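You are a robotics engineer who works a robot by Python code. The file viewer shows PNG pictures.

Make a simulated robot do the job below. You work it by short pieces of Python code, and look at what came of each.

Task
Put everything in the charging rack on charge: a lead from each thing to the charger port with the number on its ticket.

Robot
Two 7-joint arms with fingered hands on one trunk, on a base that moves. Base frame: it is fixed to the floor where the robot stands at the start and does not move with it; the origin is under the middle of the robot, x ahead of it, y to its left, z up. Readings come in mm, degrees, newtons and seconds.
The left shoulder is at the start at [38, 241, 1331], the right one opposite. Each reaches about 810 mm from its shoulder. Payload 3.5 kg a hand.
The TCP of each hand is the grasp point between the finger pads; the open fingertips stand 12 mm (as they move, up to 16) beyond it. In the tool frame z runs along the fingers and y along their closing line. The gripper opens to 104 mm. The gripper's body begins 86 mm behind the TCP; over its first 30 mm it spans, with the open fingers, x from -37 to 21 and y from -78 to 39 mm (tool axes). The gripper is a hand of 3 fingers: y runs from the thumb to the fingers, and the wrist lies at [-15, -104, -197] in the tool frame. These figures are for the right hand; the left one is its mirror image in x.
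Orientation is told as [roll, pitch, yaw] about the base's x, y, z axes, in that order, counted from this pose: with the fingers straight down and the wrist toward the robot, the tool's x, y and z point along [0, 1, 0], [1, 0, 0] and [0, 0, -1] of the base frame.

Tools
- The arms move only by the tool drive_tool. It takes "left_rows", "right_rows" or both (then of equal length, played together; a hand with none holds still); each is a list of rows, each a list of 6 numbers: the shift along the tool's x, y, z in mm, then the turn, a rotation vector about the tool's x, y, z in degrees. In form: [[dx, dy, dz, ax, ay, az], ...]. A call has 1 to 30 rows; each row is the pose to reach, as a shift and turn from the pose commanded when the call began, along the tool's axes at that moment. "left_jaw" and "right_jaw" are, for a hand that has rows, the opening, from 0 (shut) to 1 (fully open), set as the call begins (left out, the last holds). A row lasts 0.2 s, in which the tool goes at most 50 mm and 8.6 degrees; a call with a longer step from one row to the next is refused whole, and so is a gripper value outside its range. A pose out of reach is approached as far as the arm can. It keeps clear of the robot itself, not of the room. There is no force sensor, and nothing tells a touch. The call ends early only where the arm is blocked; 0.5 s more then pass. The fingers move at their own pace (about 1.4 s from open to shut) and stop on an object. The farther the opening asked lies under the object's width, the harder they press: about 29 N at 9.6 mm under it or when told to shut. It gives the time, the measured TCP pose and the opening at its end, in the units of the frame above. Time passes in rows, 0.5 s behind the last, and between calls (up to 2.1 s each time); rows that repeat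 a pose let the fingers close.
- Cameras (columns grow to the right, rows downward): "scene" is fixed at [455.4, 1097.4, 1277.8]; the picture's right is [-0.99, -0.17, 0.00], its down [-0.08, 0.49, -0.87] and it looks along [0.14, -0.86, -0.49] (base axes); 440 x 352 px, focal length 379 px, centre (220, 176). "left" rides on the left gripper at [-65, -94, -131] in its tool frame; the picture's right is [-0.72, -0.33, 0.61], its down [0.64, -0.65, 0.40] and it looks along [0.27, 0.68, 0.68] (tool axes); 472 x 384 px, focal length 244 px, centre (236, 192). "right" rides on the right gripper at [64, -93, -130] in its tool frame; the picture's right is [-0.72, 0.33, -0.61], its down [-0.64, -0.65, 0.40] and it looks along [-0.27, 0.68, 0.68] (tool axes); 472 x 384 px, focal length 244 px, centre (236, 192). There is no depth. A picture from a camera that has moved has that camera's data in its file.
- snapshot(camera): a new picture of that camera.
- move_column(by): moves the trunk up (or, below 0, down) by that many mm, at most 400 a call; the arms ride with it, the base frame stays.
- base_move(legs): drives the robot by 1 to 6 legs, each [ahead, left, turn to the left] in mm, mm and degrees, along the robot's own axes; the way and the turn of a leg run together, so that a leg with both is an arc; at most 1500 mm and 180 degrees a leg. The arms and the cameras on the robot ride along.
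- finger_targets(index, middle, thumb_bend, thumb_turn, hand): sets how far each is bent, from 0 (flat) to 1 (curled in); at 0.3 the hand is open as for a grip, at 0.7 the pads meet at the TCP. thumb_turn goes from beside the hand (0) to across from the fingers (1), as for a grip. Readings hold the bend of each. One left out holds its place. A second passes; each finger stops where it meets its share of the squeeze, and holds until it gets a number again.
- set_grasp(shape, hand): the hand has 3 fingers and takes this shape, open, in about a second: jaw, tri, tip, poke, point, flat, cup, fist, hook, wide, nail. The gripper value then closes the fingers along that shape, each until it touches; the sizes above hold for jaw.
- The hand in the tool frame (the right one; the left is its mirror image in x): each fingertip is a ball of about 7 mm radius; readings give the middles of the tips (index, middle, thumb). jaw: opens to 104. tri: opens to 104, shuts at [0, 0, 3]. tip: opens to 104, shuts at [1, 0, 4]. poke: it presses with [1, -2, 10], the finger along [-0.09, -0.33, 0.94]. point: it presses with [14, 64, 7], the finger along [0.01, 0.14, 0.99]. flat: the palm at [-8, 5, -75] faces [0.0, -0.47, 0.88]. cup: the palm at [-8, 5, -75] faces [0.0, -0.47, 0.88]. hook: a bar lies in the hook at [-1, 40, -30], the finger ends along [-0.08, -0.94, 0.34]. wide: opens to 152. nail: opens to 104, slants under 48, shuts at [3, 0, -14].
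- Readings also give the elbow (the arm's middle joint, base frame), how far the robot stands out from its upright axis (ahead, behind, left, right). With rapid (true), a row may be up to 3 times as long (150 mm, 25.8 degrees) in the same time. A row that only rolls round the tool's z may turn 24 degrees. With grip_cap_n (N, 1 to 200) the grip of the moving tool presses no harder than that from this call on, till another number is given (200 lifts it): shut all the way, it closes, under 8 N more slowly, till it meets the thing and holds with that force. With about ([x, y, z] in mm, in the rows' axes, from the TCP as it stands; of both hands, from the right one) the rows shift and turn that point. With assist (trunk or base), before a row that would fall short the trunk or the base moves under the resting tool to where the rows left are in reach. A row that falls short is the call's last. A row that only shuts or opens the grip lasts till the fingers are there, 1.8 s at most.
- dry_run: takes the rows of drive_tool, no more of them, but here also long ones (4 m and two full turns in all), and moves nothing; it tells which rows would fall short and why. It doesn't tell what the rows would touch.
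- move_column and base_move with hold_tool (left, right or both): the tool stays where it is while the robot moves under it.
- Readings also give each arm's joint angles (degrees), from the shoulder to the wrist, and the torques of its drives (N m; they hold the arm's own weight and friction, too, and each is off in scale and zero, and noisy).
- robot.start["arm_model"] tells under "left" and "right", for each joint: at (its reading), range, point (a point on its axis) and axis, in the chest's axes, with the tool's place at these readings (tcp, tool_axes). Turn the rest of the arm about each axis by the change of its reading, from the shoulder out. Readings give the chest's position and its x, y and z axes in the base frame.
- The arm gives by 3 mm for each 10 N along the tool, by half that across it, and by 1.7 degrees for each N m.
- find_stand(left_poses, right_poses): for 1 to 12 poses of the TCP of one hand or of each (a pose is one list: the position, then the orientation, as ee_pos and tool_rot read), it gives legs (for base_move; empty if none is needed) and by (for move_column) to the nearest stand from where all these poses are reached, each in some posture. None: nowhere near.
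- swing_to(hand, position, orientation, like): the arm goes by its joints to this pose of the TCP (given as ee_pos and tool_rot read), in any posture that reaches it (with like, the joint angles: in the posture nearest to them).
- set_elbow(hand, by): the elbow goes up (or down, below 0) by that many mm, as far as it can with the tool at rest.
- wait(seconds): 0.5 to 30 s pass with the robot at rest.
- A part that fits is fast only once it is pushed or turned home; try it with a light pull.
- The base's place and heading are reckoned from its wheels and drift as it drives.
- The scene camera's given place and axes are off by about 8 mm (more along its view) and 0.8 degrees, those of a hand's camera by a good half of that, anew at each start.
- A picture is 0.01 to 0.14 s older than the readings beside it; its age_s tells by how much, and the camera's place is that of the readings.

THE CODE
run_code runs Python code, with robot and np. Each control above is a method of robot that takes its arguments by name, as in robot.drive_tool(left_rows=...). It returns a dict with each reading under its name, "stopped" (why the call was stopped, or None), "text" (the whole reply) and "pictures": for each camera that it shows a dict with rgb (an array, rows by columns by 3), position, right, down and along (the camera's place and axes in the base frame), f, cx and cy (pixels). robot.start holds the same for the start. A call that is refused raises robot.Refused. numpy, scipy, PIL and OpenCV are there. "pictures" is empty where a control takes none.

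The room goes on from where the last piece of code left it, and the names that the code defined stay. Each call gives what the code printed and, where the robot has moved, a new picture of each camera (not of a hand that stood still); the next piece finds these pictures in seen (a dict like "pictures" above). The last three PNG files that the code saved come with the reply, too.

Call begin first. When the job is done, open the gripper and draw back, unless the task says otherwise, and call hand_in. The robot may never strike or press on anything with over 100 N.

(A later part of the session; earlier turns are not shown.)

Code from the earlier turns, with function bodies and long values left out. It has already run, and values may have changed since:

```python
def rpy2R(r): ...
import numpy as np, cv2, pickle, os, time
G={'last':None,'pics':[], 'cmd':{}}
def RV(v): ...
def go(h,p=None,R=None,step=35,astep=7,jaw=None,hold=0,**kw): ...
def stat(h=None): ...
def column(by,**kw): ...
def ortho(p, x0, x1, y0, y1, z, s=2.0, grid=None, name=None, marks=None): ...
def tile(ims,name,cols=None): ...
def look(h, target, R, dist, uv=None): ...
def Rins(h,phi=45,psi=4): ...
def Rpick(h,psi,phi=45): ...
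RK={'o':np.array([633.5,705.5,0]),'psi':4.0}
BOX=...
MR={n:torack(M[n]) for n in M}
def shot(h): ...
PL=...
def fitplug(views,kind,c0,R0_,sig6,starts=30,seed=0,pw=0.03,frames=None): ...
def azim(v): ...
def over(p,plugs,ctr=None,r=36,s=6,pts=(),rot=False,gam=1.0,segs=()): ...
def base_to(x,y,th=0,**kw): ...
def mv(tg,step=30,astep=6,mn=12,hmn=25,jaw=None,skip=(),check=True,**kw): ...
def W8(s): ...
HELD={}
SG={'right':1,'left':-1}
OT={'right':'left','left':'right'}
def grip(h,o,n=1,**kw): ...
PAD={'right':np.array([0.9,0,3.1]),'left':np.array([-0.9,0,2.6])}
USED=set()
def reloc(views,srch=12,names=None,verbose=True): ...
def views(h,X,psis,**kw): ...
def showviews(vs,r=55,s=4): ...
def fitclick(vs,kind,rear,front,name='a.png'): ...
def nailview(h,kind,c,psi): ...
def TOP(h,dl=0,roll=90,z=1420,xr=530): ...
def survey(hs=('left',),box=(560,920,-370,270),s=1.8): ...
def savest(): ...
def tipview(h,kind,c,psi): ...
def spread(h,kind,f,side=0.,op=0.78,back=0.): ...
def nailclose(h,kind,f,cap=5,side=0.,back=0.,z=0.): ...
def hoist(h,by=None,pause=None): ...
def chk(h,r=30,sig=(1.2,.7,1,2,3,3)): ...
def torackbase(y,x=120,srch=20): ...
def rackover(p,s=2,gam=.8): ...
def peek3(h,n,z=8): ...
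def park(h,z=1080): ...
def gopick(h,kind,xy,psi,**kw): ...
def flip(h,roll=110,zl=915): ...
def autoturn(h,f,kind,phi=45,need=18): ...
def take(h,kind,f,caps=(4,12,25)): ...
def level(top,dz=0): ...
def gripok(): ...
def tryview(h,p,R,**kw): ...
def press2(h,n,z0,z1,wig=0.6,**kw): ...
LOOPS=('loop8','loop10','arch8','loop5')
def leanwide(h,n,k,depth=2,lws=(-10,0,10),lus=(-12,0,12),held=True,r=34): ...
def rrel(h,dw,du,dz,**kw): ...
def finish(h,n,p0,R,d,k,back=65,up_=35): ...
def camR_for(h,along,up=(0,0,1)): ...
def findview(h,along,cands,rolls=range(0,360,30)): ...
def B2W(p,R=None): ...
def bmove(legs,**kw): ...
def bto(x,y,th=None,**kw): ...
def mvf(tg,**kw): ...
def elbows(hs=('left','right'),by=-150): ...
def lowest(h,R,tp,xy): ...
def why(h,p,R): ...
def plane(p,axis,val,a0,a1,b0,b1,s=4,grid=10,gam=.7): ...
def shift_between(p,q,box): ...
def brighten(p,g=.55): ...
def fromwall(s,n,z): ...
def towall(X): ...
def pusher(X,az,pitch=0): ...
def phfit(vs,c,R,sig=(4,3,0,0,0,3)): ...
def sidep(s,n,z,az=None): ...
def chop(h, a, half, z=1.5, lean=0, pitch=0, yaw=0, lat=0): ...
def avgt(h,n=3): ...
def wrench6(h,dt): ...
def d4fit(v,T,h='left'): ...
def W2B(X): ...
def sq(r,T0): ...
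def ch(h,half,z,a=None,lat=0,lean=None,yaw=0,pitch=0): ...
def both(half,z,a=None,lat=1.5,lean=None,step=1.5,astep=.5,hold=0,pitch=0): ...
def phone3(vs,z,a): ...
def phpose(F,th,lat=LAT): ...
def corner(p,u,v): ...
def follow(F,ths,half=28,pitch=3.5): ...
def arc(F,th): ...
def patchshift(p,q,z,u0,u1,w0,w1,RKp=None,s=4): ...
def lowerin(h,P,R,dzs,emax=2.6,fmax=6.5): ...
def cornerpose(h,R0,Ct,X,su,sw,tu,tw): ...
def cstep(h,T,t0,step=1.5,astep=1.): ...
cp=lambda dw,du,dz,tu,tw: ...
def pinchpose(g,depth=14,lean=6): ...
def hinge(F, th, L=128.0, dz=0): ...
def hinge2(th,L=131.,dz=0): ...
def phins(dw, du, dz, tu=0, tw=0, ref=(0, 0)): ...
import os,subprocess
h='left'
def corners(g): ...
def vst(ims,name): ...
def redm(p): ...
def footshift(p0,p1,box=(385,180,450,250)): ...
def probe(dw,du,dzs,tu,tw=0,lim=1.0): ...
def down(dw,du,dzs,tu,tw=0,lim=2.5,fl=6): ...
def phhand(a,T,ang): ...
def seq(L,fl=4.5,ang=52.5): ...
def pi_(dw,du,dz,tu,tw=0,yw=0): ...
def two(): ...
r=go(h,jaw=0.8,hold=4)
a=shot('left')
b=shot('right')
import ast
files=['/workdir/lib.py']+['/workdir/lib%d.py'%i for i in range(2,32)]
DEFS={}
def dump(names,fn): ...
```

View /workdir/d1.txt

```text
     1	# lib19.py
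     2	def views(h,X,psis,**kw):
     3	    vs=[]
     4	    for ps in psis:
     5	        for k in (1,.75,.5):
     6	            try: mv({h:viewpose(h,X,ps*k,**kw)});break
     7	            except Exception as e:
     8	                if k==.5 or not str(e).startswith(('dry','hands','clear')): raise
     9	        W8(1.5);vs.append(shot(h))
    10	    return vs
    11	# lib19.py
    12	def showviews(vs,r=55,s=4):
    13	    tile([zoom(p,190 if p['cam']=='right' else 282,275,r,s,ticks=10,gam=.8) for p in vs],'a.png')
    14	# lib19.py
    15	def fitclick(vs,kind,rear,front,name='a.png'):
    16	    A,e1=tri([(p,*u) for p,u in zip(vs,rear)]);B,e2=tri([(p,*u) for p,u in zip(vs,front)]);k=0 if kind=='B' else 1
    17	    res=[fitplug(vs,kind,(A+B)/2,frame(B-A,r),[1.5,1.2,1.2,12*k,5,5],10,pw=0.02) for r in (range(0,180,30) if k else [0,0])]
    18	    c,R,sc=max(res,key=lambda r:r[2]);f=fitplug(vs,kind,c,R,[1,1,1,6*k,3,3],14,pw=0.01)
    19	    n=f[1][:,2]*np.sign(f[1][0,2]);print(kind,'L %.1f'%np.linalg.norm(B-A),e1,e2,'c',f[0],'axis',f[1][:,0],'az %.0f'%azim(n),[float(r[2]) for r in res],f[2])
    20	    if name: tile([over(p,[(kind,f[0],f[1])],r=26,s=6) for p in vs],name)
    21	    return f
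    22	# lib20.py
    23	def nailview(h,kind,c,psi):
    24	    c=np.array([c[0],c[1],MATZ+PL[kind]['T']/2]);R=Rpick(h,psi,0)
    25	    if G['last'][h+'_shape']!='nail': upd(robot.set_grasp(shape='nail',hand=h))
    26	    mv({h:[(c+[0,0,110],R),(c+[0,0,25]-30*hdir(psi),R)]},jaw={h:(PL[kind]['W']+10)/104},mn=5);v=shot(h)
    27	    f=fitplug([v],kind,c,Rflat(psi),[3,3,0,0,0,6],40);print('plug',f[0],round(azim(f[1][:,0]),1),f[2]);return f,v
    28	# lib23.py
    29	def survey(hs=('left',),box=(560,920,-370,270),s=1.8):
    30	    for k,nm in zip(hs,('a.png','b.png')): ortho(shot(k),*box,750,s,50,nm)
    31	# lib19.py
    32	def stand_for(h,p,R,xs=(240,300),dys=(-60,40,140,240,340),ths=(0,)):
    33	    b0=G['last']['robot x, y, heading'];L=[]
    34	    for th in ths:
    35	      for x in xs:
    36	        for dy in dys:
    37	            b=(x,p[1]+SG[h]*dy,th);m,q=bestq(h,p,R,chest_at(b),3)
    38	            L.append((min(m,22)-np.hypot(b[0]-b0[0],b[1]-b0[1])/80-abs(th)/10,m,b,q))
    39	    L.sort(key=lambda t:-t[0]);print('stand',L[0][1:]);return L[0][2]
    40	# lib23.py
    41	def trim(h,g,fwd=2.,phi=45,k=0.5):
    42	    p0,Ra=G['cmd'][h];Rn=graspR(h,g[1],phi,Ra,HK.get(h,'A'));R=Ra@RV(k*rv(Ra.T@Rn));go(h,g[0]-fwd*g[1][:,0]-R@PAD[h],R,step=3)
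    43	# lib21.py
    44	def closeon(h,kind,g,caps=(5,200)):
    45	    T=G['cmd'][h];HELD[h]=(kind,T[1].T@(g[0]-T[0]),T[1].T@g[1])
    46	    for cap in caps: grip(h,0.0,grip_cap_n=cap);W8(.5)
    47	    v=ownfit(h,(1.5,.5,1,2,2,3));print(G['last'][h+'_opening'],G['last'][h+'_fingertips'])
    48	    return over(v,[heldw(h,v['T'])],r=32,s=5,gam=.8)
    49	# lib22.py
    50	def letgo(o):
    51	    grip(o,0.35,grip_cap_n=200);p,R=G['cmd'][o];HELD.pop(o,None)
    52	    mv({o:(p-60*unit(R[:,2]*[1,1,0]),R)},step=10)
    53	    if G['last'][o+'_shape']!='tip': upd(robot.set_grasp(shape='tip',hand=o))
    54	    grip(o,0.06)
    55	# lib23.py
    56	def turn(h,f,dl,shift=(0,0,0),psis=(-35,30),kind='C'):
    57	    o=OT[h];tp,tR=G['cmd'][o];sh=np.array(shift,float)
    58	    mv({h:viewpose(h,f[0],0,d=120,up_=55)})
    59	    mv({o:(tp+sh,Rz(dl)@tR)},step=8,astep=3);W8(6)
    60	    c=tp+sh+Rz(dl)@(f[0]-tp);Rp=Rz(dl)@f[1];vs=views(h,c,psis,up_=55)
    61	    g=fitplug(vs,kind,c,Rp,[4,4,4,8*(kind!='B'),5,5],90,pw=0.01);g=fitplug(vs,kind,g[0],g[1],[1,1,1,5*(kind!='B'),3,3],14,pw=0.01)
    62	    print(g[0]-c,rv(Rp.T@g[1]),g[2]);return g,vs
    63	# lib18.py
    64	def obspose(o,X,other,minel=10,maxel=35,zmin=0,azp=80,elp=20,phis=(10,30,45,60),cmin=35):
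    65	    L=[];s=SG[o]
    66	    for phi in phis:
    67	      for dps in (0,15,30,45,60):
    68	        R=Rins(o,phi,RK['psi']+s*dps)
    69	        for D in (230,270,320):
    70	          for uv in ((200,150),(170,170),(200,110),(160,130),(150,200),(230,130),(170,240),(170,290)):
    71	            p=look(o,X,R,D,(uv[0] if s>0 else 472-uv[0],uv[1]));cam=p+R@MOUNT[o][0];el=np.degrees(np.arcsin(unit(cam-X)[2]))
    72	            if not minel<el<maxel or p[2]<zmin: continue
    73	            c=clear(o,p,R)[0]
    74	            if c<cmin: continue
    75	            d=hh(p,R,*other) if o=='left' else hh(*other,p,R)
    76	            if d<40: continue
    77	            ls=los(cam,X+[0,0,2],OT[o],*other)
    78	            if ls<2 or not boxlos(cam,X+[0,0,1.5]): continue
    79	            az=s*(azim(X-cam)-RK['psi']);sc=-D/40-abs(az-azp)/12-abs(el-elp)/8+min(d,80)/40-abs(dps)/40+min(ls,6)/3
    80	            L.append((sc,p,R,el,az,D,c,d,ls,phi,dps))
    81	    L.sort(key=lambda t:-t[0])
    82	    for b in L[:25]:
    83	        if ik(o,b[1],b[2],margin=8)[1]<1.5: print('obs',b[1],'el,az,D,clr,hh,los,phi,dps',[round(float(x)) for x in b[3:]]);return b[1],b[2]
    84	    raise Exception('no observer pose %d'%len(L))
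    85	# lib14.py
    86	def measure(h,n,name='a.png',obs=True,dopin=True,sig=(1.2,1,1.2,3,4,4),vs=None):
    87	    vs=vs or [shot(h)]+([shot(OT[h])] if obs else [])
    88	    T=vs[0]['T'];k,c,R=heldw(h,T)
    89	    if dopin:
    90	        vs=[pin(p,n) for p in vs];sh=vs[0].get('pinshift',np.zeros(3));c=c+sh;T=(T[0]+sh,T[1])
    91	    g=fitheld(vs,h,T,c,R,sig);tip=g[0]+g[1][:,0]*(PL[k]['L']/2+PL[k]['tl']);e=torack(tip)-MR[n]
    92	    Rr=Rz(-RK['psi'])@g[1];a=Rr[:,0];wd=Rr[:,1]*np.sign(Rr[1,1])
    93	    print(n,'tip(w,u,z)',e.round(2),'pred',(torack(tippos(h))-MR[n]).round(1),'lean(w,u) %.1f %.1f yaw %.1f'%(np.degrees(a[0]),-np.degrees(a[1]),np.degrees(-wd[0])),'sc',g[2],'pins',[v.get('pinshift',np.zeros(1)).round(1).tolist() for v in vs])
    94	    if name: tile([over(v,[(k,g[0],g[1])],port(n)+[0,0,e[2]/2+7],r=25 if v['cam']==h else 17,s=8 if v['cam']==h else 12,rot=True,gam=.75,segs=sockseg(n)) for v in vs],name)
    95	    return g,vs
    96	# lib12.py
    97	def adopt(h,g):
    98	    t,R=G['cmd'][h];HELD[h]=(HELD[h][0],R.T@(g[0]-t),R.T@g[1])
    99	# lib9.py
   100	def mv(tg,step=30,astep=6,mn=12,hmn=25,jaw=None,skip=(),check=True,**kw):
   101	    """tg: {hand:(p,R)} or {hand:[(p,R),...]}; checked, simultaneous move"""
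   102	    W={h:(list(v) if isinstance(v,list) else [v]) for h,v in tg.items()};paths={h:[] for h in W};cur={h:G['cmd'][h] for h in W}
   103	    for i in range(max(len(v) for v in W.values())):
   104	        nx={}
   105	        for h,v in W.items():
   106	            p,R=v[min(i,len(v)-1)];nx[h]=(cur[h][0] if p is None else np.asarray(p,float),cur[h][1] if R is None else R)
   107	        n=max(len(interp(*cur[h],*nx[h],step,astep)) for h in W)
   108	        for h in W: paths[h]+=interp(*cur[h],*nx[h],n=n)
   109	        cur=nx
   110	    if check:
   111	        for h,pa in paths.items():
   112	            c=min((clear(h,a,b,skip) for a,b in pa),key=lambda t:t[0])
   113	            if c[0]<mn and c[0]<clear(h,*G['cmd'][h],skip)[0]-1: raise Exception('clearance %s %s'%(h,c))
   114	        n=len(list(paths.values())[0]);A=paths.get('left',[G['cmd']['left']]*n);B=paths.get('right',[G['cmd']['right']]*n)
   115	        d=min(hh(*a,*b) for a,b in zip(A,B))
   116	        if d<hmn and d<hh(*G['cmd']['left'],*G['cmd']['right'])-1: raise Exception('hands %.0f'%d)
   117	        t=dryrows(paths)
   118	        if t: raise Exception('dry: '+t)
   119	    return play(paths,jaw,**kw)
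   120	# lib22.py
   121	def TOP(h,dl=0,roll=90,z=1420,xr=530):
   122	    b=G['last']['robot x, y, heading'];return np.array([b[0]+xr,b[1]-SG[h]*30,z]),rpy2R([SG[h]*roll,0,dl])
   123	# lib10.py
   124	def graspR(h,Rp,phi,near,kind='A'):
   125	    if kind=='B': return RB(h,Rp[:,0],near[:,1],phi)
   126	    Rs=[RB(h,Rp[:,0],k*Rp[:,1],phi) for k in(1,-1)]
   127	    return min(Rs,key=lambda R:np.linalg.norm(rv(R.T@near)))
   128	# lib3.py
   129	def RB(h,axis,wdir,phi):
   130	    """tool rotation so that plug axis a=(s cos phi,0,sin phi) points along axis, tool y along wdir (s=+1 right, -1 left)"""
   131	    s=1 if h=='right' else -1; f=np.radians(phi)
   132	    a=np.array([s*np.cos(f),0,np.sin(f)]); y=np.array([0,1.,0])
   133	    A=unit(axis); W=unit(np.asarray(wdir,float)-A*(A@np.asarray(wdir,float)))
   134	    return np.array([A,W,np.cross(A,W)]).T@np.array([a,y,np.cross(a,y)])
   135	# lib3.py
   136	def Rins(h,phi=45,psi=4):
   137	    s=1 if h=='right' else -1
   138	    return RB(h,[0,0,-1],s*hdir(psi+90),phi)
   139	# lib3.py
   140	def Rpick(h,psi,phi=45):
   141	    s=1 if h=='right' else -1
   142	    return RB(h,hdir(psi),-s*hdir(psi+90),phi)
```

View /workdir/d2.txt

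```text
     1	# lib3.py
     2	def clear(h,p,R,skip=(),tips=True):
     3	    P=handpts(h)
     4	    if not tips:P=P[:-3]
     5	    X=torack(np.asarray(p)+P[:,:3]@R.T);best=(1e9,None)
     6	    for n,(lo,hi) in BOX.items():
     7	        if n in skip: continue
     8	        d=np.linalg.norm(np.maximum(np.maximum(np.array(lo)-X,X-np.array(hi)),0),axis=1)-P[:,3]
     9	        if d.min()<best[0]:best=(round(float(d.min()),1),n,int(d.argmin()))
    10	    return best
    11	# lib8.py
    12	def base_to(x,y,th=0,**kw):
    13	    b=G['last']['robot x, y, heading'];d=Rz(-b[2])@np.array([x-b[0],y-b[1],0]);legs=[]
    14	    if np.linalg.norm(d)>3: legs.append([float(d[0]),float(d[1]),0])
    15	    if abs(th-b[2])>0.8: legs.append([0,0,float(th-b[2])])
    16	    if legs: return base(legs,**kw)
    17	# lib2.py
    18	def look(h,target,R,dist,uv=None):
    19	    # TCP position so that target is seen at pixel uv from dist
    20	    t,Rc=CAM0[h]
    21	    if uv is None: uv=(170,120) if h=='right' else (302,120)
    22	    d=Rc@unit([(uv[0]-236)/244.3,(uv[1]-192)/244.3,1])
    23	    return np.asarray(target,float)-R@(t+d*dist)
    24	# lib7.py
    25	def fitplug(views,kind,c0,R0_,sig6,starts=30,seed=0,pw=0.03,frames=None):
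    26	    """sig6: prior sigmas along plug axes (3 shifts mm, 3 turns deg). frames: per view (t,R) carrying the plug (for a held plug)"""
    27	    d=PL[kind];sig6=np.array(sig6,float);idx=np.nonzero(sig6)[0];c0=np.asarray(c0,float)
    28	    frames=frames or [(np.zeros(3),np.eye(3))]*len(views)
    29	    def un(x):
    30	        v=np.zeros(6);v[idx]=x*sig6[idx];return c0+R0_@v[:3],R0_@RV(v[3:])
    31	    def mk(x):
    32	        c,R=un(x);return [samples(d,(f[1]@R).T@(p['position']-f[0]-f[1]@c)) for p,f in zip(views,frames)]
    33	    def cost(x,SS,sig):
    34	        c,R=un(x);return -np.mean([edgescore(p,f[0]+f[1]@c,f[1]@R,S,sig) for p,S,f in zip(views,SS,frames)])+pw*(x**2).sum()
    35	    rs=np.random.RandomState(seed);SS=mk(np.zeros(len(idx)))
    36	    X0=np.vstack([np.zeros(len(idx)),rs.randn(starts*30,len(idx))]);cs=[cost(x,SS,1.3) for x in X0]
    37	    res=[]
    38	    for i in np.argsort(cs)[:max(3,starts//6)]:
    39	        x=X0[i]
    40	        for sig,st in((1.3,.3),(0.7,.12)):
    41	            SS=mk(x);r=minimize(cost,x,args=(SS,sig),method='Nelder-Mead',options=dict(initial_simplex=np.vstack([x,x+st*np.eye(len(x))]),xatol=.01,fatol=1e-3,maxfev=350));x=r.x
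    42	        res.append((r.fun,x))
    43	    res.sort(key=lambda t:t[0]);c,R=un(res[0][1]);return c,R,round(-res[0][0],2)
    44	# lib14.py
    45	def fitheld(views,h,T,c0,R0_,sig6,starts=40,pw=0.02,seed=0):
    46	    kind=HELD[h][0];d=PL[kind];sig6=np.array(sig6,float)
    47	    if kind=='B':sig6[3]=0
    48	    idx=np.nonzero(sig6)[0];sph=fingersph(h,kind);sph[:,:3]=T[0]+sph[:,:3]@T[1].T;piv=np.array([-3.,0,0])
    49	    def un(x):
    50	        v=np.zeros(6);v[idx]=x*sig6[idx];R=R0_@RV(v[3:]);return c0+R0_@(v[:3]+piv)-R@piv,R
    51	    def mk(x):
    52	        c,R=un(x);out=[]
    53	        for p in views:
    54	            P,D,w=samples(d,R.T@(p['position']-c),0.7);m=~occl(c+P@R.T,p['position'],sph)
    55	            w=w*np.where(P[:,0]>d['L']/2+.1,2.5,1);out.append((P[m],D[m],w[m]))
    56	        return out
    57	    wv=[1]+[.6]*(len(views)-1)
    58	    def cost(x,SS,sig):
    59	        c,R=un(x);return -np.average([edgescore(p,c,R,S,sig) if len(S[0])>3 else 0 for p,S in zip(views,SS)],weights=wv)+pw*(x**2).sum()
    60	    rs=np.random.RandomState(seed);SS=mk(np.zeros(len(idx)))
    61	    X0=np.vstack([np.zeros(len(idx)),rs.randn(starts*30,len(idx))]);cs=[cost(x,SS,1.1) for x in X0];res=[]
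    62	    for i in np.argsort(cs)[:max(3,starts//5)]:
    63	        x=X0[i]
    64	        for sig,st in((1.0,.3),(0.65,.12)):
    65	            SS=mk(x);r=minimize(cost,x,args=(SS,sig),method='Nelder-Mead',options=dict(initial_simplex=np.vstack([x,x+st*np.eye(len(x))]),xatol=.01,fatol=1e-3,maxfev=400));x=r.x
    66	        res.append((r.fun,x))
    67	    res.sort(key=lambda t:t[0]);c,R=un(res[0][1]);return c,R,round(float(-res[0][0]),2)
    68	# lib7.py
    69	def over(p,plugs,ctr=None,r=36,s=6,pts=(),rot=False,gam=1.0,segs=()):
    70	    ctr=plugs[0][1] if ctr is None else ctr
    71	    u,v=proj(p,ctr);I=zoom(p,u,v,r,s,gam=gam,ticks=0 if rot else 10);u0=int(round(u-r));v0=int(round(v-r));dr=ImageDraw.Draw(I,'RGBA')
    72	    f=lambda X:tuple((proj(p,X)-[u0,v0])*s)
    73	    for kind,c,R in plugs:
    74	        P,D,w=samples(PL[kind],R.T@(p['position']-c),1.5)
    75	        for x in P:
    76	            a,b=f(c+R@x);dr.ellipse([a-1,b-1,a+1,b+1],fill=(255,0,0,255))
    77	    for X in pts:
    78	        a,b=f(X);dr.line([a-5,b,a+5,b],fill=(0,255,0,255));dr.line([a,b-5,a,b+5],fill=(0,255,0,255))
    79	    for A,B in segs: dr.line([f(A),f(B)],fill=(0,255,255,200))
    80	    if rot: I=I.rotate(-upright(p),Image.BICUBIC)
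    81	    return I
    82	# lib2.py
    83	def ortho(p,x0,x1,y0,y1,z,s=2.0,grid=None,name=None,marks=None):
    84	    # image up = +x, image left = +y ; s px per mm
    85	    H=int((x1-x0)*s);W=int((y1-y0)*s)
    86	    X=x1-(np.arange(H)+.5)/s;Y=y1-(np.arange(W)+.5)/s
    87	    PP=np.stack(np.broadcast_arrays(X[:,None],Y[None,:],z),-1).astype(float)
    88	    uv=proj(p,PP)-PIXOFF
    89	    bad=((PP-p['position'])@p['along'])<=1; uv[bad]=-100
    90	    im=cv2.remap(np.asarray(p['rgb']).astype(np.uint8),uv[...,0].astype(np.float32),uv[...,1].astype(np.float32),cv2.INTER_CUBIC)
    91	    if name:
    92	        I=Image.fromarray(im);d=ImageDraw.Draw(I,'RGBA')
    93	        if grid:
    94	            for x in np.arange(np.ceil(x0/grid)*grid,x1,grid):
    95	                d.line([(0,(x1-x)*s),(W,(x1-x)*s)],fill=(0,255,255,60));d.text((2,(x1-x)*s),'%d'%x,fill=(255,255,0,255))
    96	            for y in np.arange(np.ceil(y0/grid)*grid,y1,grid):
    97	                d.line([((y1-y)*s,0),((y1-y)*s,H)],fill=(0,255,255,60));d.text(((y1-y)*s+2,2),'%d'%y,fill=(255,255,0,255))
    98	        for m in (marks or []):
    99	            u,v=(y1-m[1])*s,(x1-m[0])*s; d.ellipse([u-2,v-2,u+2,v+2],fill=(255,0,0,255))
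   100	        I.save(name)
   101	    return im
   102	# lib10.py
   103	def inhand(h,T,c,R):
   104	    cc=T[1].T@(c-T[0]);RR=T[1].T@R;a=RR[:,0];n=np.array([-SG[h]*a[2],0,SG[h]*a[0]]);n/=np.linalg.norm(n)
   105	    d=cc-PAD[h];w=RR[:,1]*np.sign(RR[1,1])
   106	    return dict(fwd=round(float(d@a),1),y=round(float(d[1]),1),n=round(float(d@n),1),phi=round(float(np.degrees(np.arctan2(a[2],SG[h]*a[0]))),1),skew=round(float(np.degrees(a[1])),1),roll=round(float(np.degrees(w@n)),1))
   107	# lib10.py
   108	def heldw(h,T=None):
   109	    t,R=T or G['cmd'][h];k,c,Rp=HELD[h];return k,t+R@c,R@Rp
   110	# lib10.py
   111	def grip(h,o,n=1,**kw):
   112	    c=G['cmd'][h]; return play({h:[c]*n},{h:o},**kw)
   113	# lib19.py
   114	def peek2(h,n,z=12):
   115	    return [over(shot(k),[],port(n)+[0,0,z],r=26 if k==h else 17,s=6 if k==h else 9,rot=True,gam=.75,segs=sockseg(n)) for k in (h,OT[h])]
   116	# lib.py
   117	def swing(h,p,R,like=None):
   118	    a=dict(hand=h,position=[float(x) for x in p],orientation=[float(x) for x in R2rpy(R)])
   119	    if like is not None: a['like']=[float(x) for x in like]
   120	    r=upd(robot.swing_to(**a)); sync(h)
   121	    if r['stopped']: print('STOPPED',r['stopped'])
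   122	    return r
   123	# lib.py
   124	def column(by,**kw):
   125	    r=upd(robot.move_column(by=by,**kw)); sync()
   126	    if r['stopped']: print('STOPPED',r['stopped'])
   127	    return r
   128	# lib6.py
   129	def play(paths,jaw=None,quiet=False,**kw):
   130	    n=max(len(p) for p in paths.values())
   131	    paths={h:p+[p[-1]]*(n-len(p)) for h,p in paths.items()}
   132	    st0=dict(G['cmd'])
   133	    for i in range(0,n,30):
   134	        a=dict(kw)
   135	        for h,p in paths.items():
   136	            a[h+'_rows']=torows(h,p[i:i+30])
   137	            if jaw and h in jaw and i==0: a[h+'_jaw']=float(jaw[h])
   138	        r=upd(robot.drive_tool(**a))
   139	        for h,p in paths.items(): G['cmd'][h]=p[i:i+30][-1]
   140	        if r['stopped']:
   141	            print('STOPPED:',r['stopped']); 
   142	            for h in paths: sync(h)
   143	            raise Exception('stopped')
   144	    for h in paths:
   145	        fuse(h,r,np.linalg.norm(st0[h][0]-G['cmd'][h][0])+3*np.linalg.norm(rv(st0[h][1].T@G['cmd'][h][1])))
   146	        if np.linalg.norm(G['meas'][h][0]-G['cmd'][h][0])>12: print('OFF',h,G['meas'][h][0]-G['cmd'][h][0],r['text'][:300]);raise Exception('off')
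   147	    return r
   148	# lib3.py
   149	def hh(pl,Rl,pr,Rr_):
   150	    A=handpts('left');B=handpts('right')
   151	    XA=pl+A[:,:3]@Rl.T;XB=pr+B[:,:3]@Rr_.T
   152	    return float((np.linalg.norm(XA[:,None]-XB[None],axis=-1)-A[:,3][:,None]-B[:,3][None]).min())
```

```python
HELD.clear();savest()
b=G['last']['robot x, y, heading']
mv({'left':[(G['cmd']['left'][0]+[-20,40,90],None),park('left',1100)],'right':[(G['cmd']['right'][0]+[-30,-30,50],None),park('right',1100)]},step=20,jaw={'left':0.06,'right':0.06},grip_cap_n=200)
base_to(110,350);base_to(200,60)
column(-55)
R=Rpick('left',-60,10);p=look('left',[800,60,750],R,380,(300,130));print(p)
R2_=Rpick('right',60,10);p2=look('right',[790,-130,750],R2_,380,(172,130));print(p2)
mv({'left':(p,R)},step=25);survey(('left',),box=(600,1020,-300,260),s=2)
stat()
```

```text
[587.35  70.89 863.64]
[ 576.9  -140.92  865.15]
Traceback (most recent call last):
  File "code402", line 8, in <module>
    mv({'left':(p,R)},step=25);survey(('left',),box=(600,1020,-300,260),s=2)
    ~~^^^^^^^^^^^^^^^^^^^^^^^^
Exception: dry: left hand would fall short: row 5, 6, 7, 8, 9, 10, 11, 12, 13 (row 5: joint 4 at its end (1 is at the shoulder); short by 8.0 mm and 3.0 degrees; another posture of the arm reaches the last pose; with assist the robot looks for a place from which the rows are in reach)
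at 2944 s; pictures: scene, right, left
```

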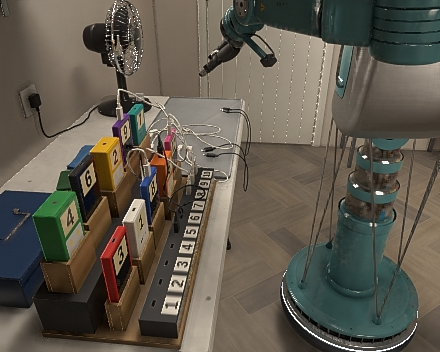

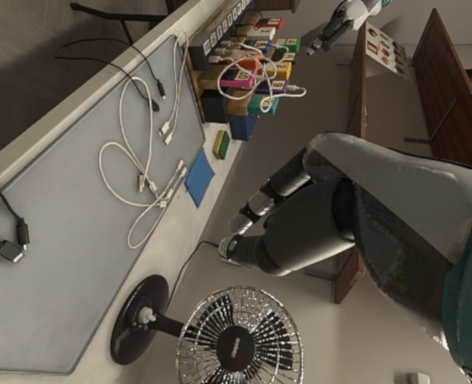

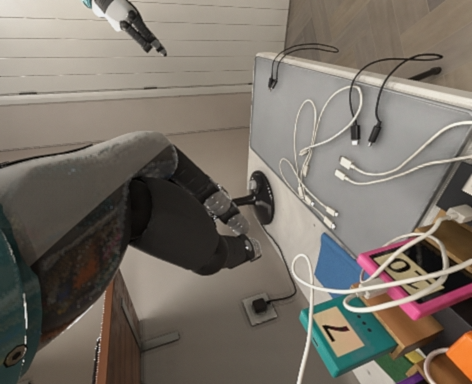

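```python
mv({'left':(np.array([700,140,1020.]),Rpick('left',-80,10))},step=20)
a=shot('left');ortho(a,600,1020,-300,280,750,2,50,'a.png');reloc([a],25)
print(RK)
```

```text
reloc: too few 0
{'o': array([599.58, 751.19,  -0.42]), 'psi': np.float64(9.289911766245345)}
at 2949 s; pictures: scene, left, a.png
```

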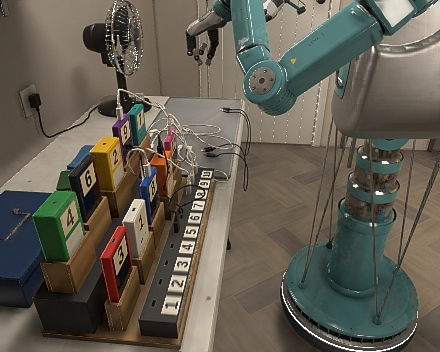

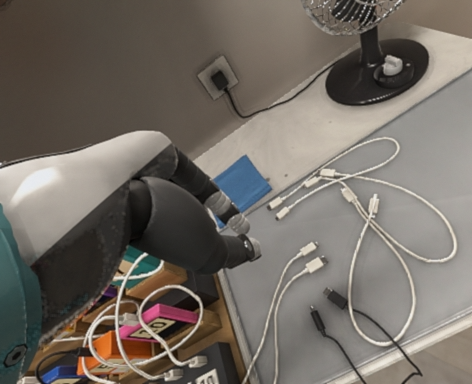

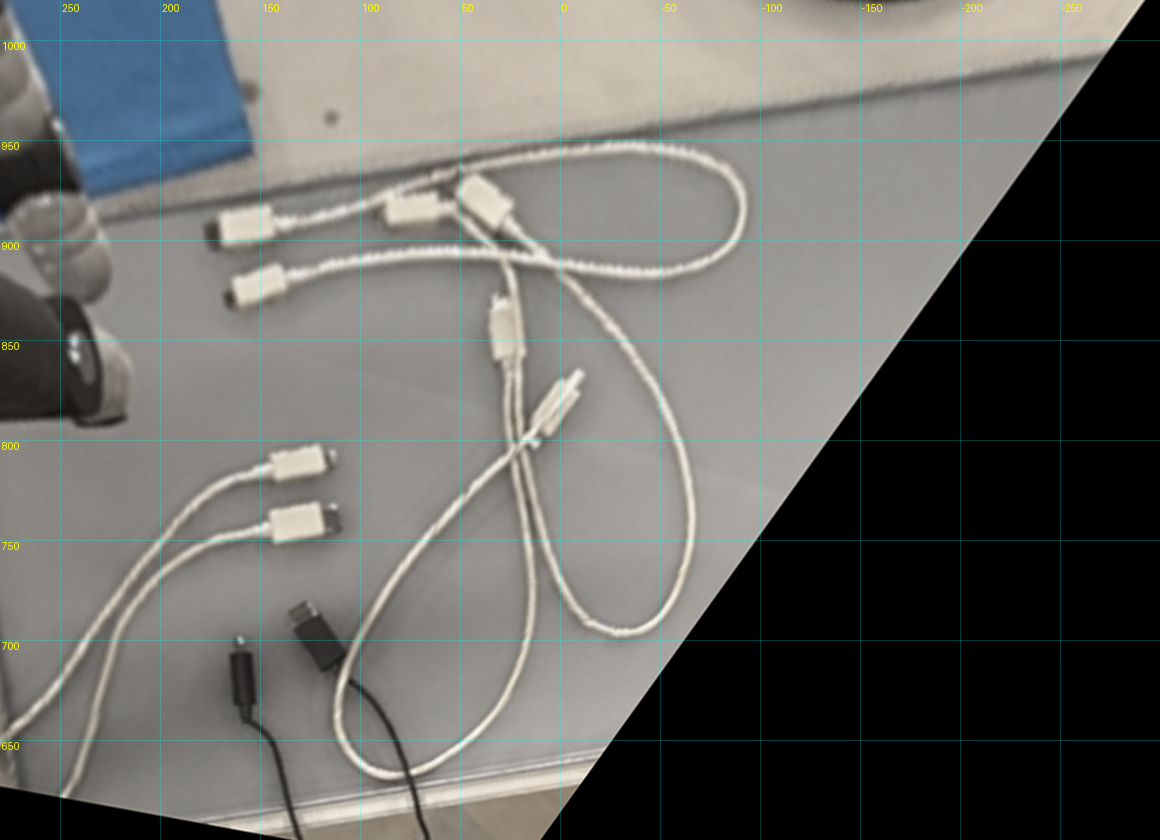

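```python
h='left';gopick(h,'A',(759,131),-85)
f,v=tipview(h,'A',(759,131),-85)
over(v,[('A',f[0],f[1])],r=60,s=5,gam=.8).save('a.png');stat()
```

```text
stand (36, (240, np.float64(91.0), 0), array([ 61,  13, -93,  77,  19, -67,  89]))
plug [757.31 132.54 748.9 ] -81.5 2.99
left [757.8 166.8 790.9] [-0.3 -0.1  5.1] open 19.7 err [0.47 0.24 0.51] [-0.07 -0.03  0.03] q [ 48.  18. -69.  89.  10. -76.  70.]
right [ 679.3 -169.4 1128.5] [-44.9  -0.2  89.8] open 6.9 err [ 0.5  0.4 -0.1] [0. 0. 0.] q [ 35.  85. -12. 132.  99. -49. -60.]
base [237.4, 92.7, 0.7] chest [278.5, 93.4, 1223.9] [0.9935, 0.0095, -0.1138] out [565.0, 240.0, 381.0, 609.0] t 2954.5
at 2955 s; pictures: scene, right, left, a.png
```

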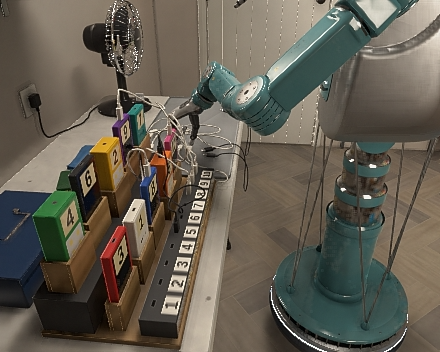

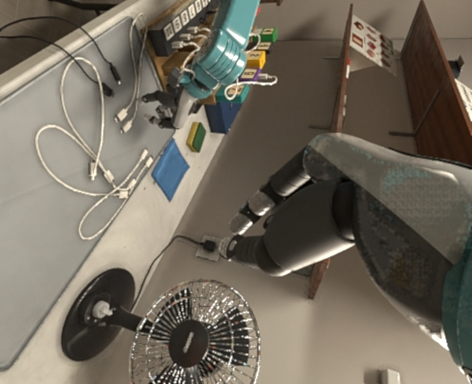

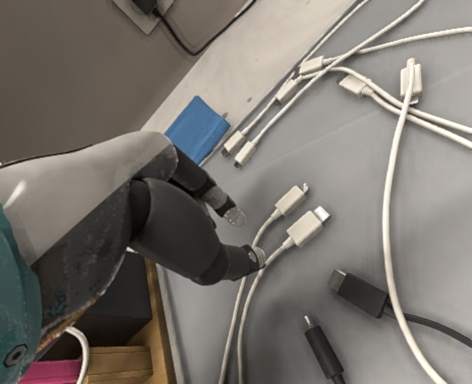

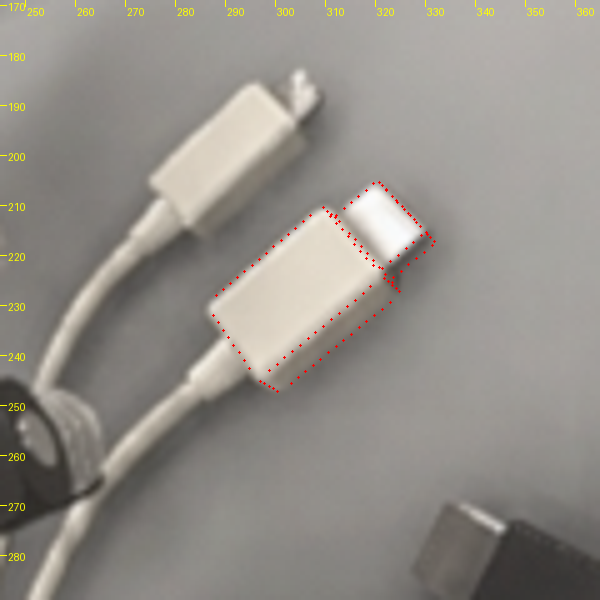

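```python
spread(h,'A',f,op=0.5)
f,v=nailview(h,'A',f[0],azim(f[1][:,0]))
I0=over(v,[('A',f[0],f[1])],r=50,s=4,gam=.8)
ims=nailclose(h,'A',f);tile([I0]+ims,'a.png')
```

```text
err [-0.4 -0.8 -0.4]
plug [757.46 132.76 748.9 ] -80.7 2.94
touch -1 err [ 0.2 -1.   1.3] F [-1.  0.  5.]
in hand [-3.2 -0.5 -9.9] [-1.    0.07  0.06] 2.07 [[-3.5, 12.3, -13.1], [-3.4, -14.5, -15.3]]
at 2971 s; pictures: scene, left, a.png
```

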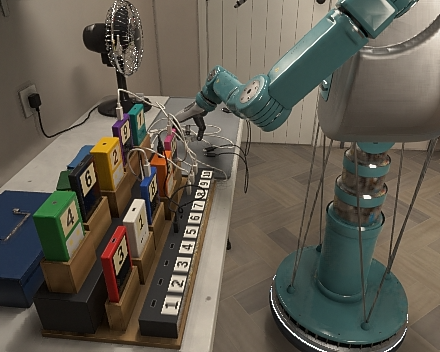

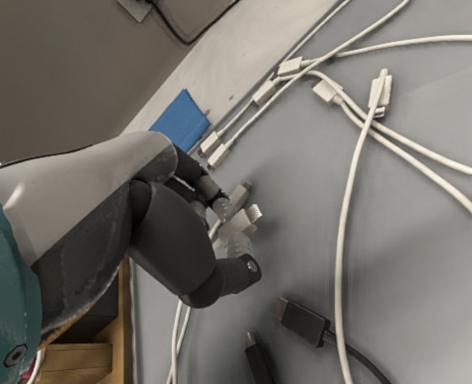

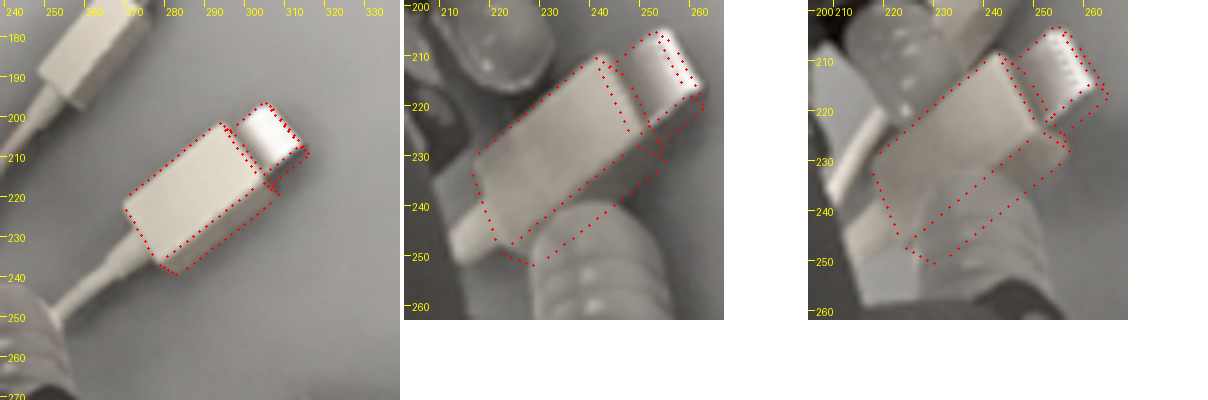

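```python
vs=hoist(h,40);showviews(vs)
```

```text
top open 9.8 [[-3.1, 11.4, -14.3], [-3.2, -13.7, -15.2]]
at 3003 s; pictures: scene, right, left, a.png
```

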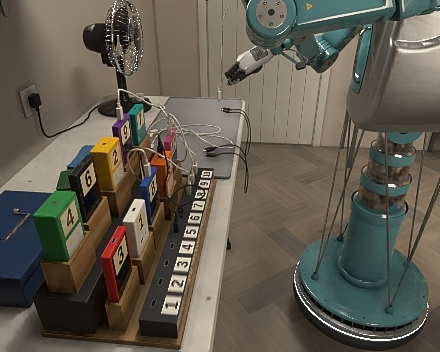

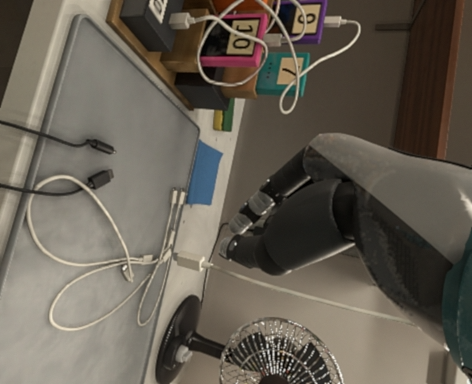

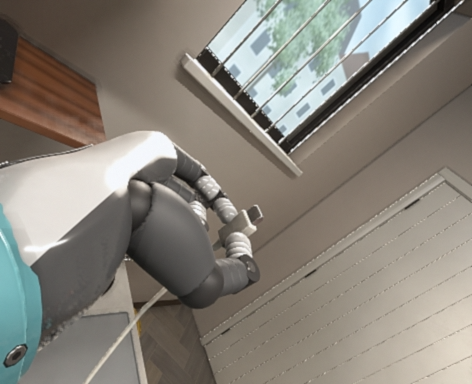

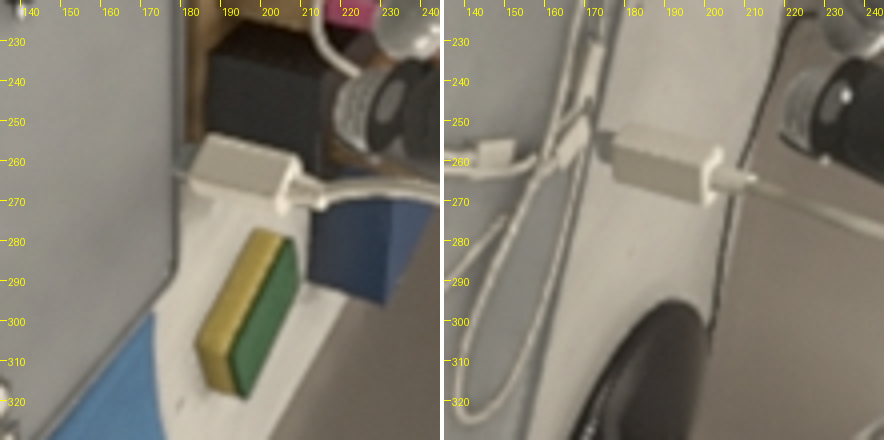

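```python
o='right';f=fitclick(vs,'C',[(206.5,266),(202,264)],[(184,260.5),(178,258.5)])
vs=vs+views(o,f[0],(0,),up_=55)
def refit(vs,kind,f,name='a.png'):
    res=[fitplug(vs,kind,f[0],f[1]@RV([r,0,0]),[1.5,1.2,1.2,12,4,4],10,pw=0.02) for r in range(0,180,30)]
    c,R,sc=max(res,key=lambda r:r[2]);f=fitplug(vs,kind,c,R,[1,1,1,6,3,3],14,pw=0.01);n=f[1][:,2]*np.sign(f[1][0,2])
    print(kind,'c',f[0],'axis',f[1][:,0],'az %.0f'%azim(n),[float(r[2]) for r in res],f[2])
    tile([over(p,[(kind,f[0],f[1])],r=26,s=6) for p in vs],name);return f
f=refit(vs,'C',f)
```

```text
C L 25.3 [0.21, 0.22] [0.08, 0.09] c [681.05  53.81 901.69] axis [ 0.02  0.03 -1.  ] az 48 [2.25, 2.05, 2.12, 2.2, 2.41, 2.41] 2.46
C c [681.65  53.58 901.53] axis [ 0.05  0.02 -1.  ] az 39 [2.36, 2.32, 2.1, 2.1, 2.08, 2.37] 2.36
at 3006 s; pictures: scene, right, a.png
```

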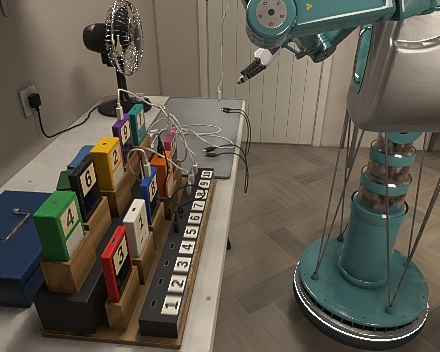

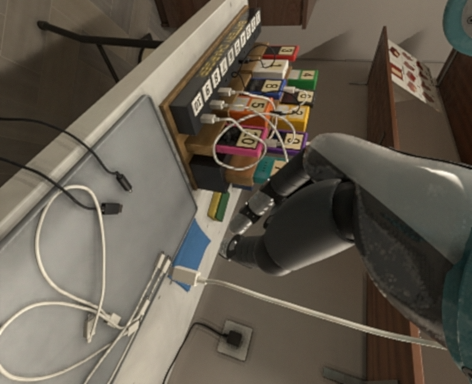

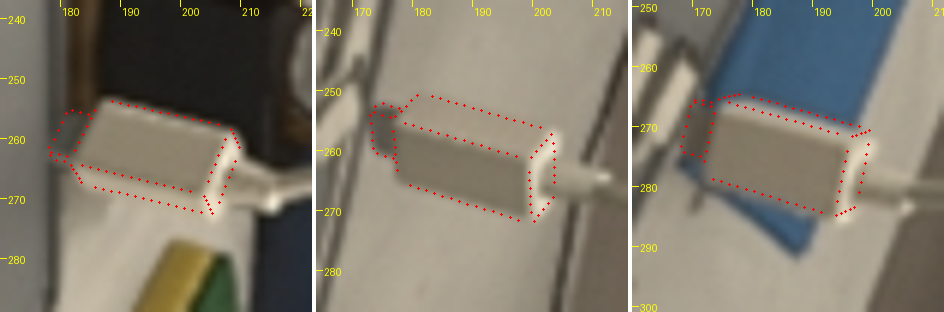

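```python
f,_=autoturn(o,f,'C');take(o,'C',f)
```

```text
(np.float64(18.0), 0, array([0., 0., 0.]), 48, 42, 39)
pred {'fwd': 2.1, 'y': 0.1, 'n': 0.3, 'phi': 45.1, 'skew': -0.1, 'roll': -0.1} 
seen {'fwd': 2.5, 'y': -1.9, 'n': 0.2, 'phi': 44.1, 'skew': 1.4, 'roll': 0.3} 3.38
right {'fwd': 4.5, 'y': -1.3, 'n': 1.7, 'phi': 44.5, 'skew': -4.3, 'roll': 0.3} 2.84
4.9 [[1.0, 9.2, 4.1], [-8.2, -1.7, -57.4], [-0.1, -11.9, 3.0]]
at 3016 s; pictures: scene, right, a.png
```

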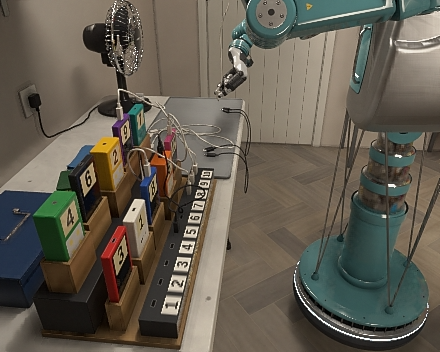

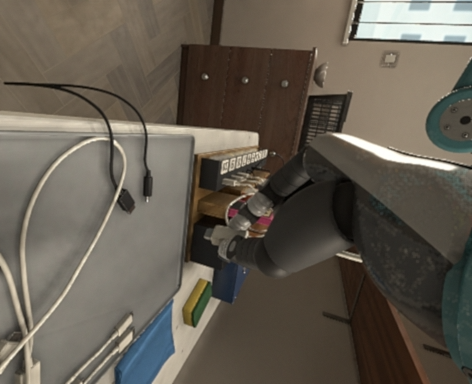

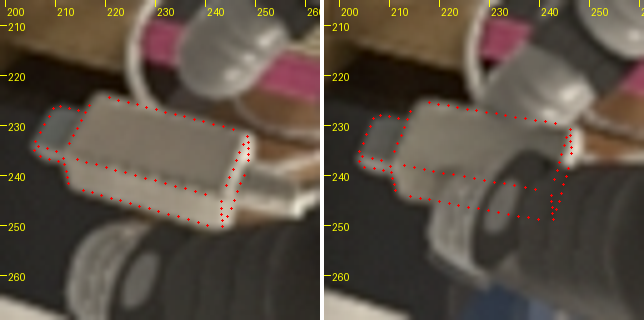

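```python
vs=flip('right')
```

```text
right C [ 2.1 -1.5  7.3] [ 0.7  -0.14  0.7 ] 2.97 [[1.2, 9.0, 3.9], [-1.1, -12.6, 2.9]]
at 3051 s; pictures: scene, right, left, b.png, a.png
```

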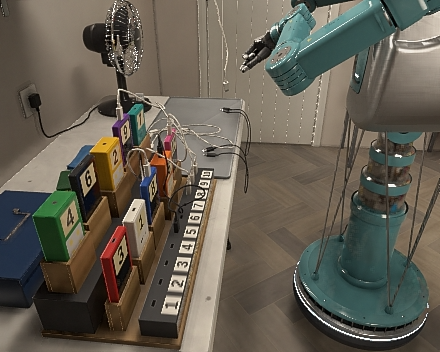

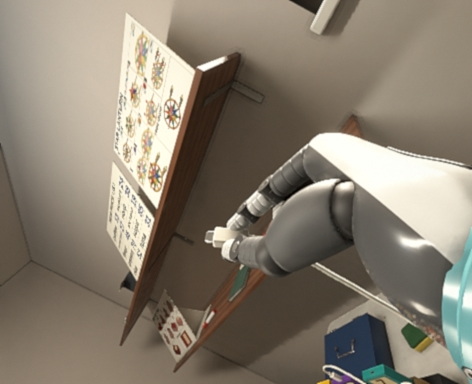

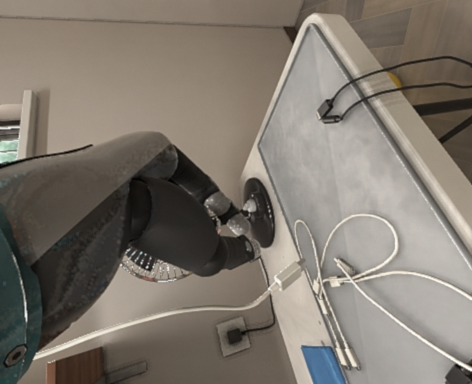

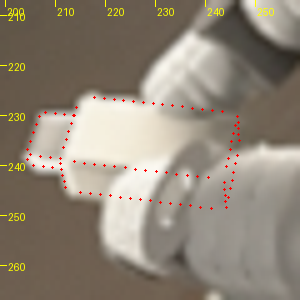

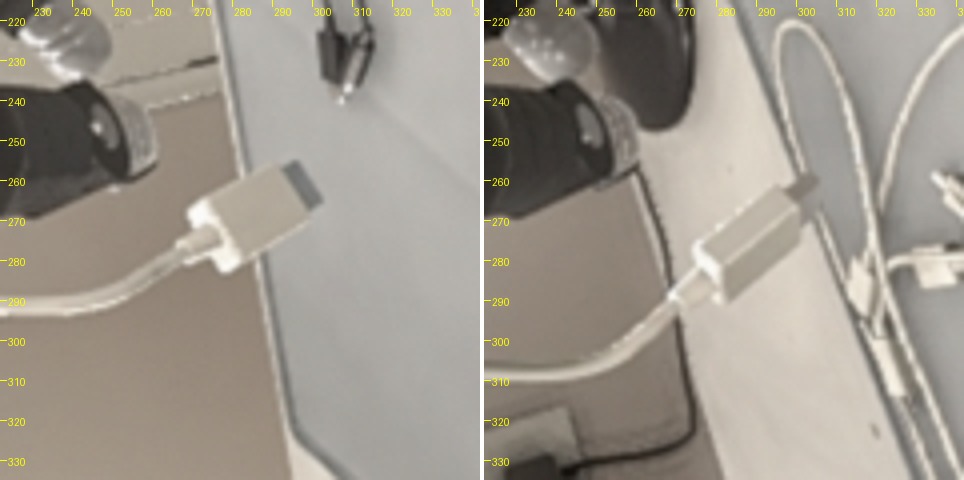

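```python
o='left';f=fitclick(vs,'A',[(275.5,273.5),(278,283)],[(293,263),(297.5,266)],name='c.png')
f,_=autoturn(o,f,'A')
```

```text
A L 25.6 [0.34, 0.35] [0.59, 0.64] c [680.28 -22.36 906.84] axis [-0.01 -0.36 -0.93] az -51 [1.77, 2.14, 2.19, 2.01, 1.55, 1.43] 2.25
(np.float64(18.0), 0, array([0., 0., 0.]), 21, 34, -55)
at 3051 s; pictures: c.png
```

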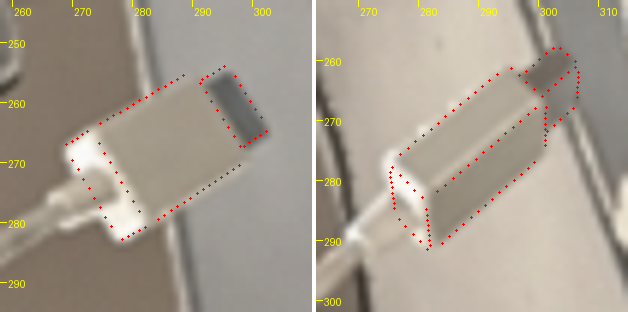

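```python
take(o,'A',f)
```

```text
pred {'fwd': 1.2, 'y': 0.1, 'n': -0.1, 'phi': 45.0, 'skew': -0.0, 'roll': -0.0} 
seen {'fwd': 3.0, 'y': -2.3, 'n': 2.5, 'phi': 47.4, 'skew': -1.3, 'roll': 4.6} 1.87
left {'fwd': 2.7, 'y': 0.1, 'n': 0.6, 'phi': 46.8, 'skew': 1.0, 'roll': 1.7} 2.48
7.8 [[-1.3, 11.2, 3.9], [8.8, -2.3, -59.1], [0.2, -11.0, 3.2]]
at 3064 s; pictures: scene, left, a.png
```

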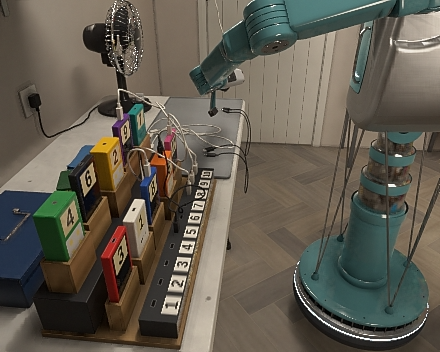

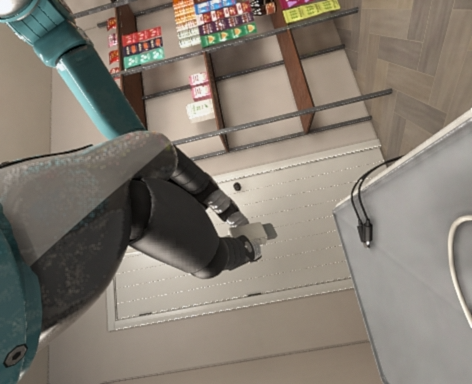

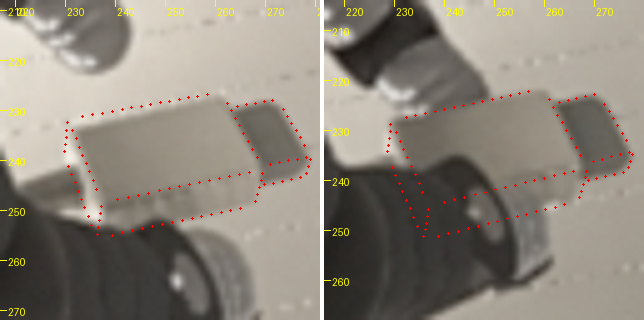

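```python
level('right');column(60);gripok()
vs=torackbase(410,170,25)
tile([rackover(v) for v in vs],'a.png',2);tile([chk('left'),chk('right')],'b.png')
```

```text
right [3.9, -10.2, -1.2] [-6.2, 5.2, -0.3]
Traceback (most recent call last):
  File "code412", line 1, in <module>
    level('right');column(60);gripok()
                              ~~~~~~^^
Exception: grip doubtful right
at 3075 s; pictures: scene, right, left
```

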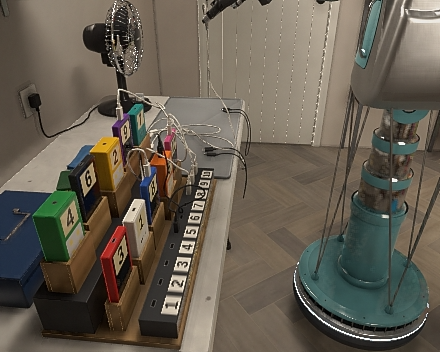

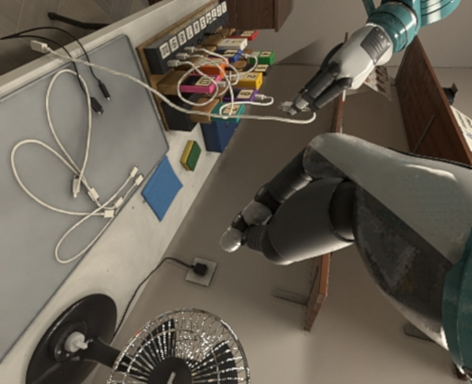

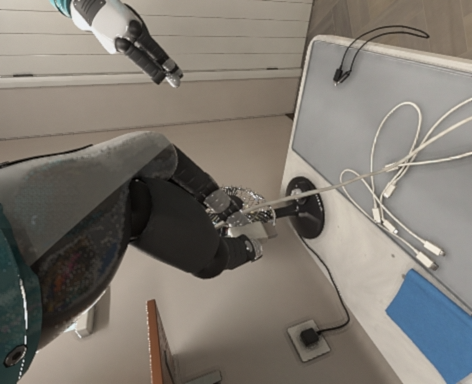

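```python
HELD.pop('right',None);grip('right',0.06,grip_cap_n=200);W8(3)
def rehang(h,roll=100,z=1450):
    o=OT[h];s=SG[h];Y=np.array([0,1.,0]);Z=np.array([0,0,1.]);T=TOP(h,0,roll,z);c0=T[0]*[1,1,0]
    mv({h:[(c0-s*150*Y+1250*Z,Rpick(h,s*100,45)),(c0-s*80*Y+(z-80)*Z,rpy2R([s*85,0,0])),T],o:[(c0+s*170*Y+[-50,0,1090],None),(c0+s*170*Y+[-70,0,z-420],Rins(o,45,0))]},step=14)
    W8(7);vs=views(o,T[0]-[0,0,515],(-s*35,0,s*32),up_=55);showviews(vs,r=42,s=6);return vs
vs=rehang('left');print(G['last']['left_fingertips'])
```

```text
[[-0.3, 10.7, 3.4], [8.8, -2.3, -59.1], [-1.1, -13.2, 2.4]]
at 3106 s; pictures: scene, right, left, a.png
```

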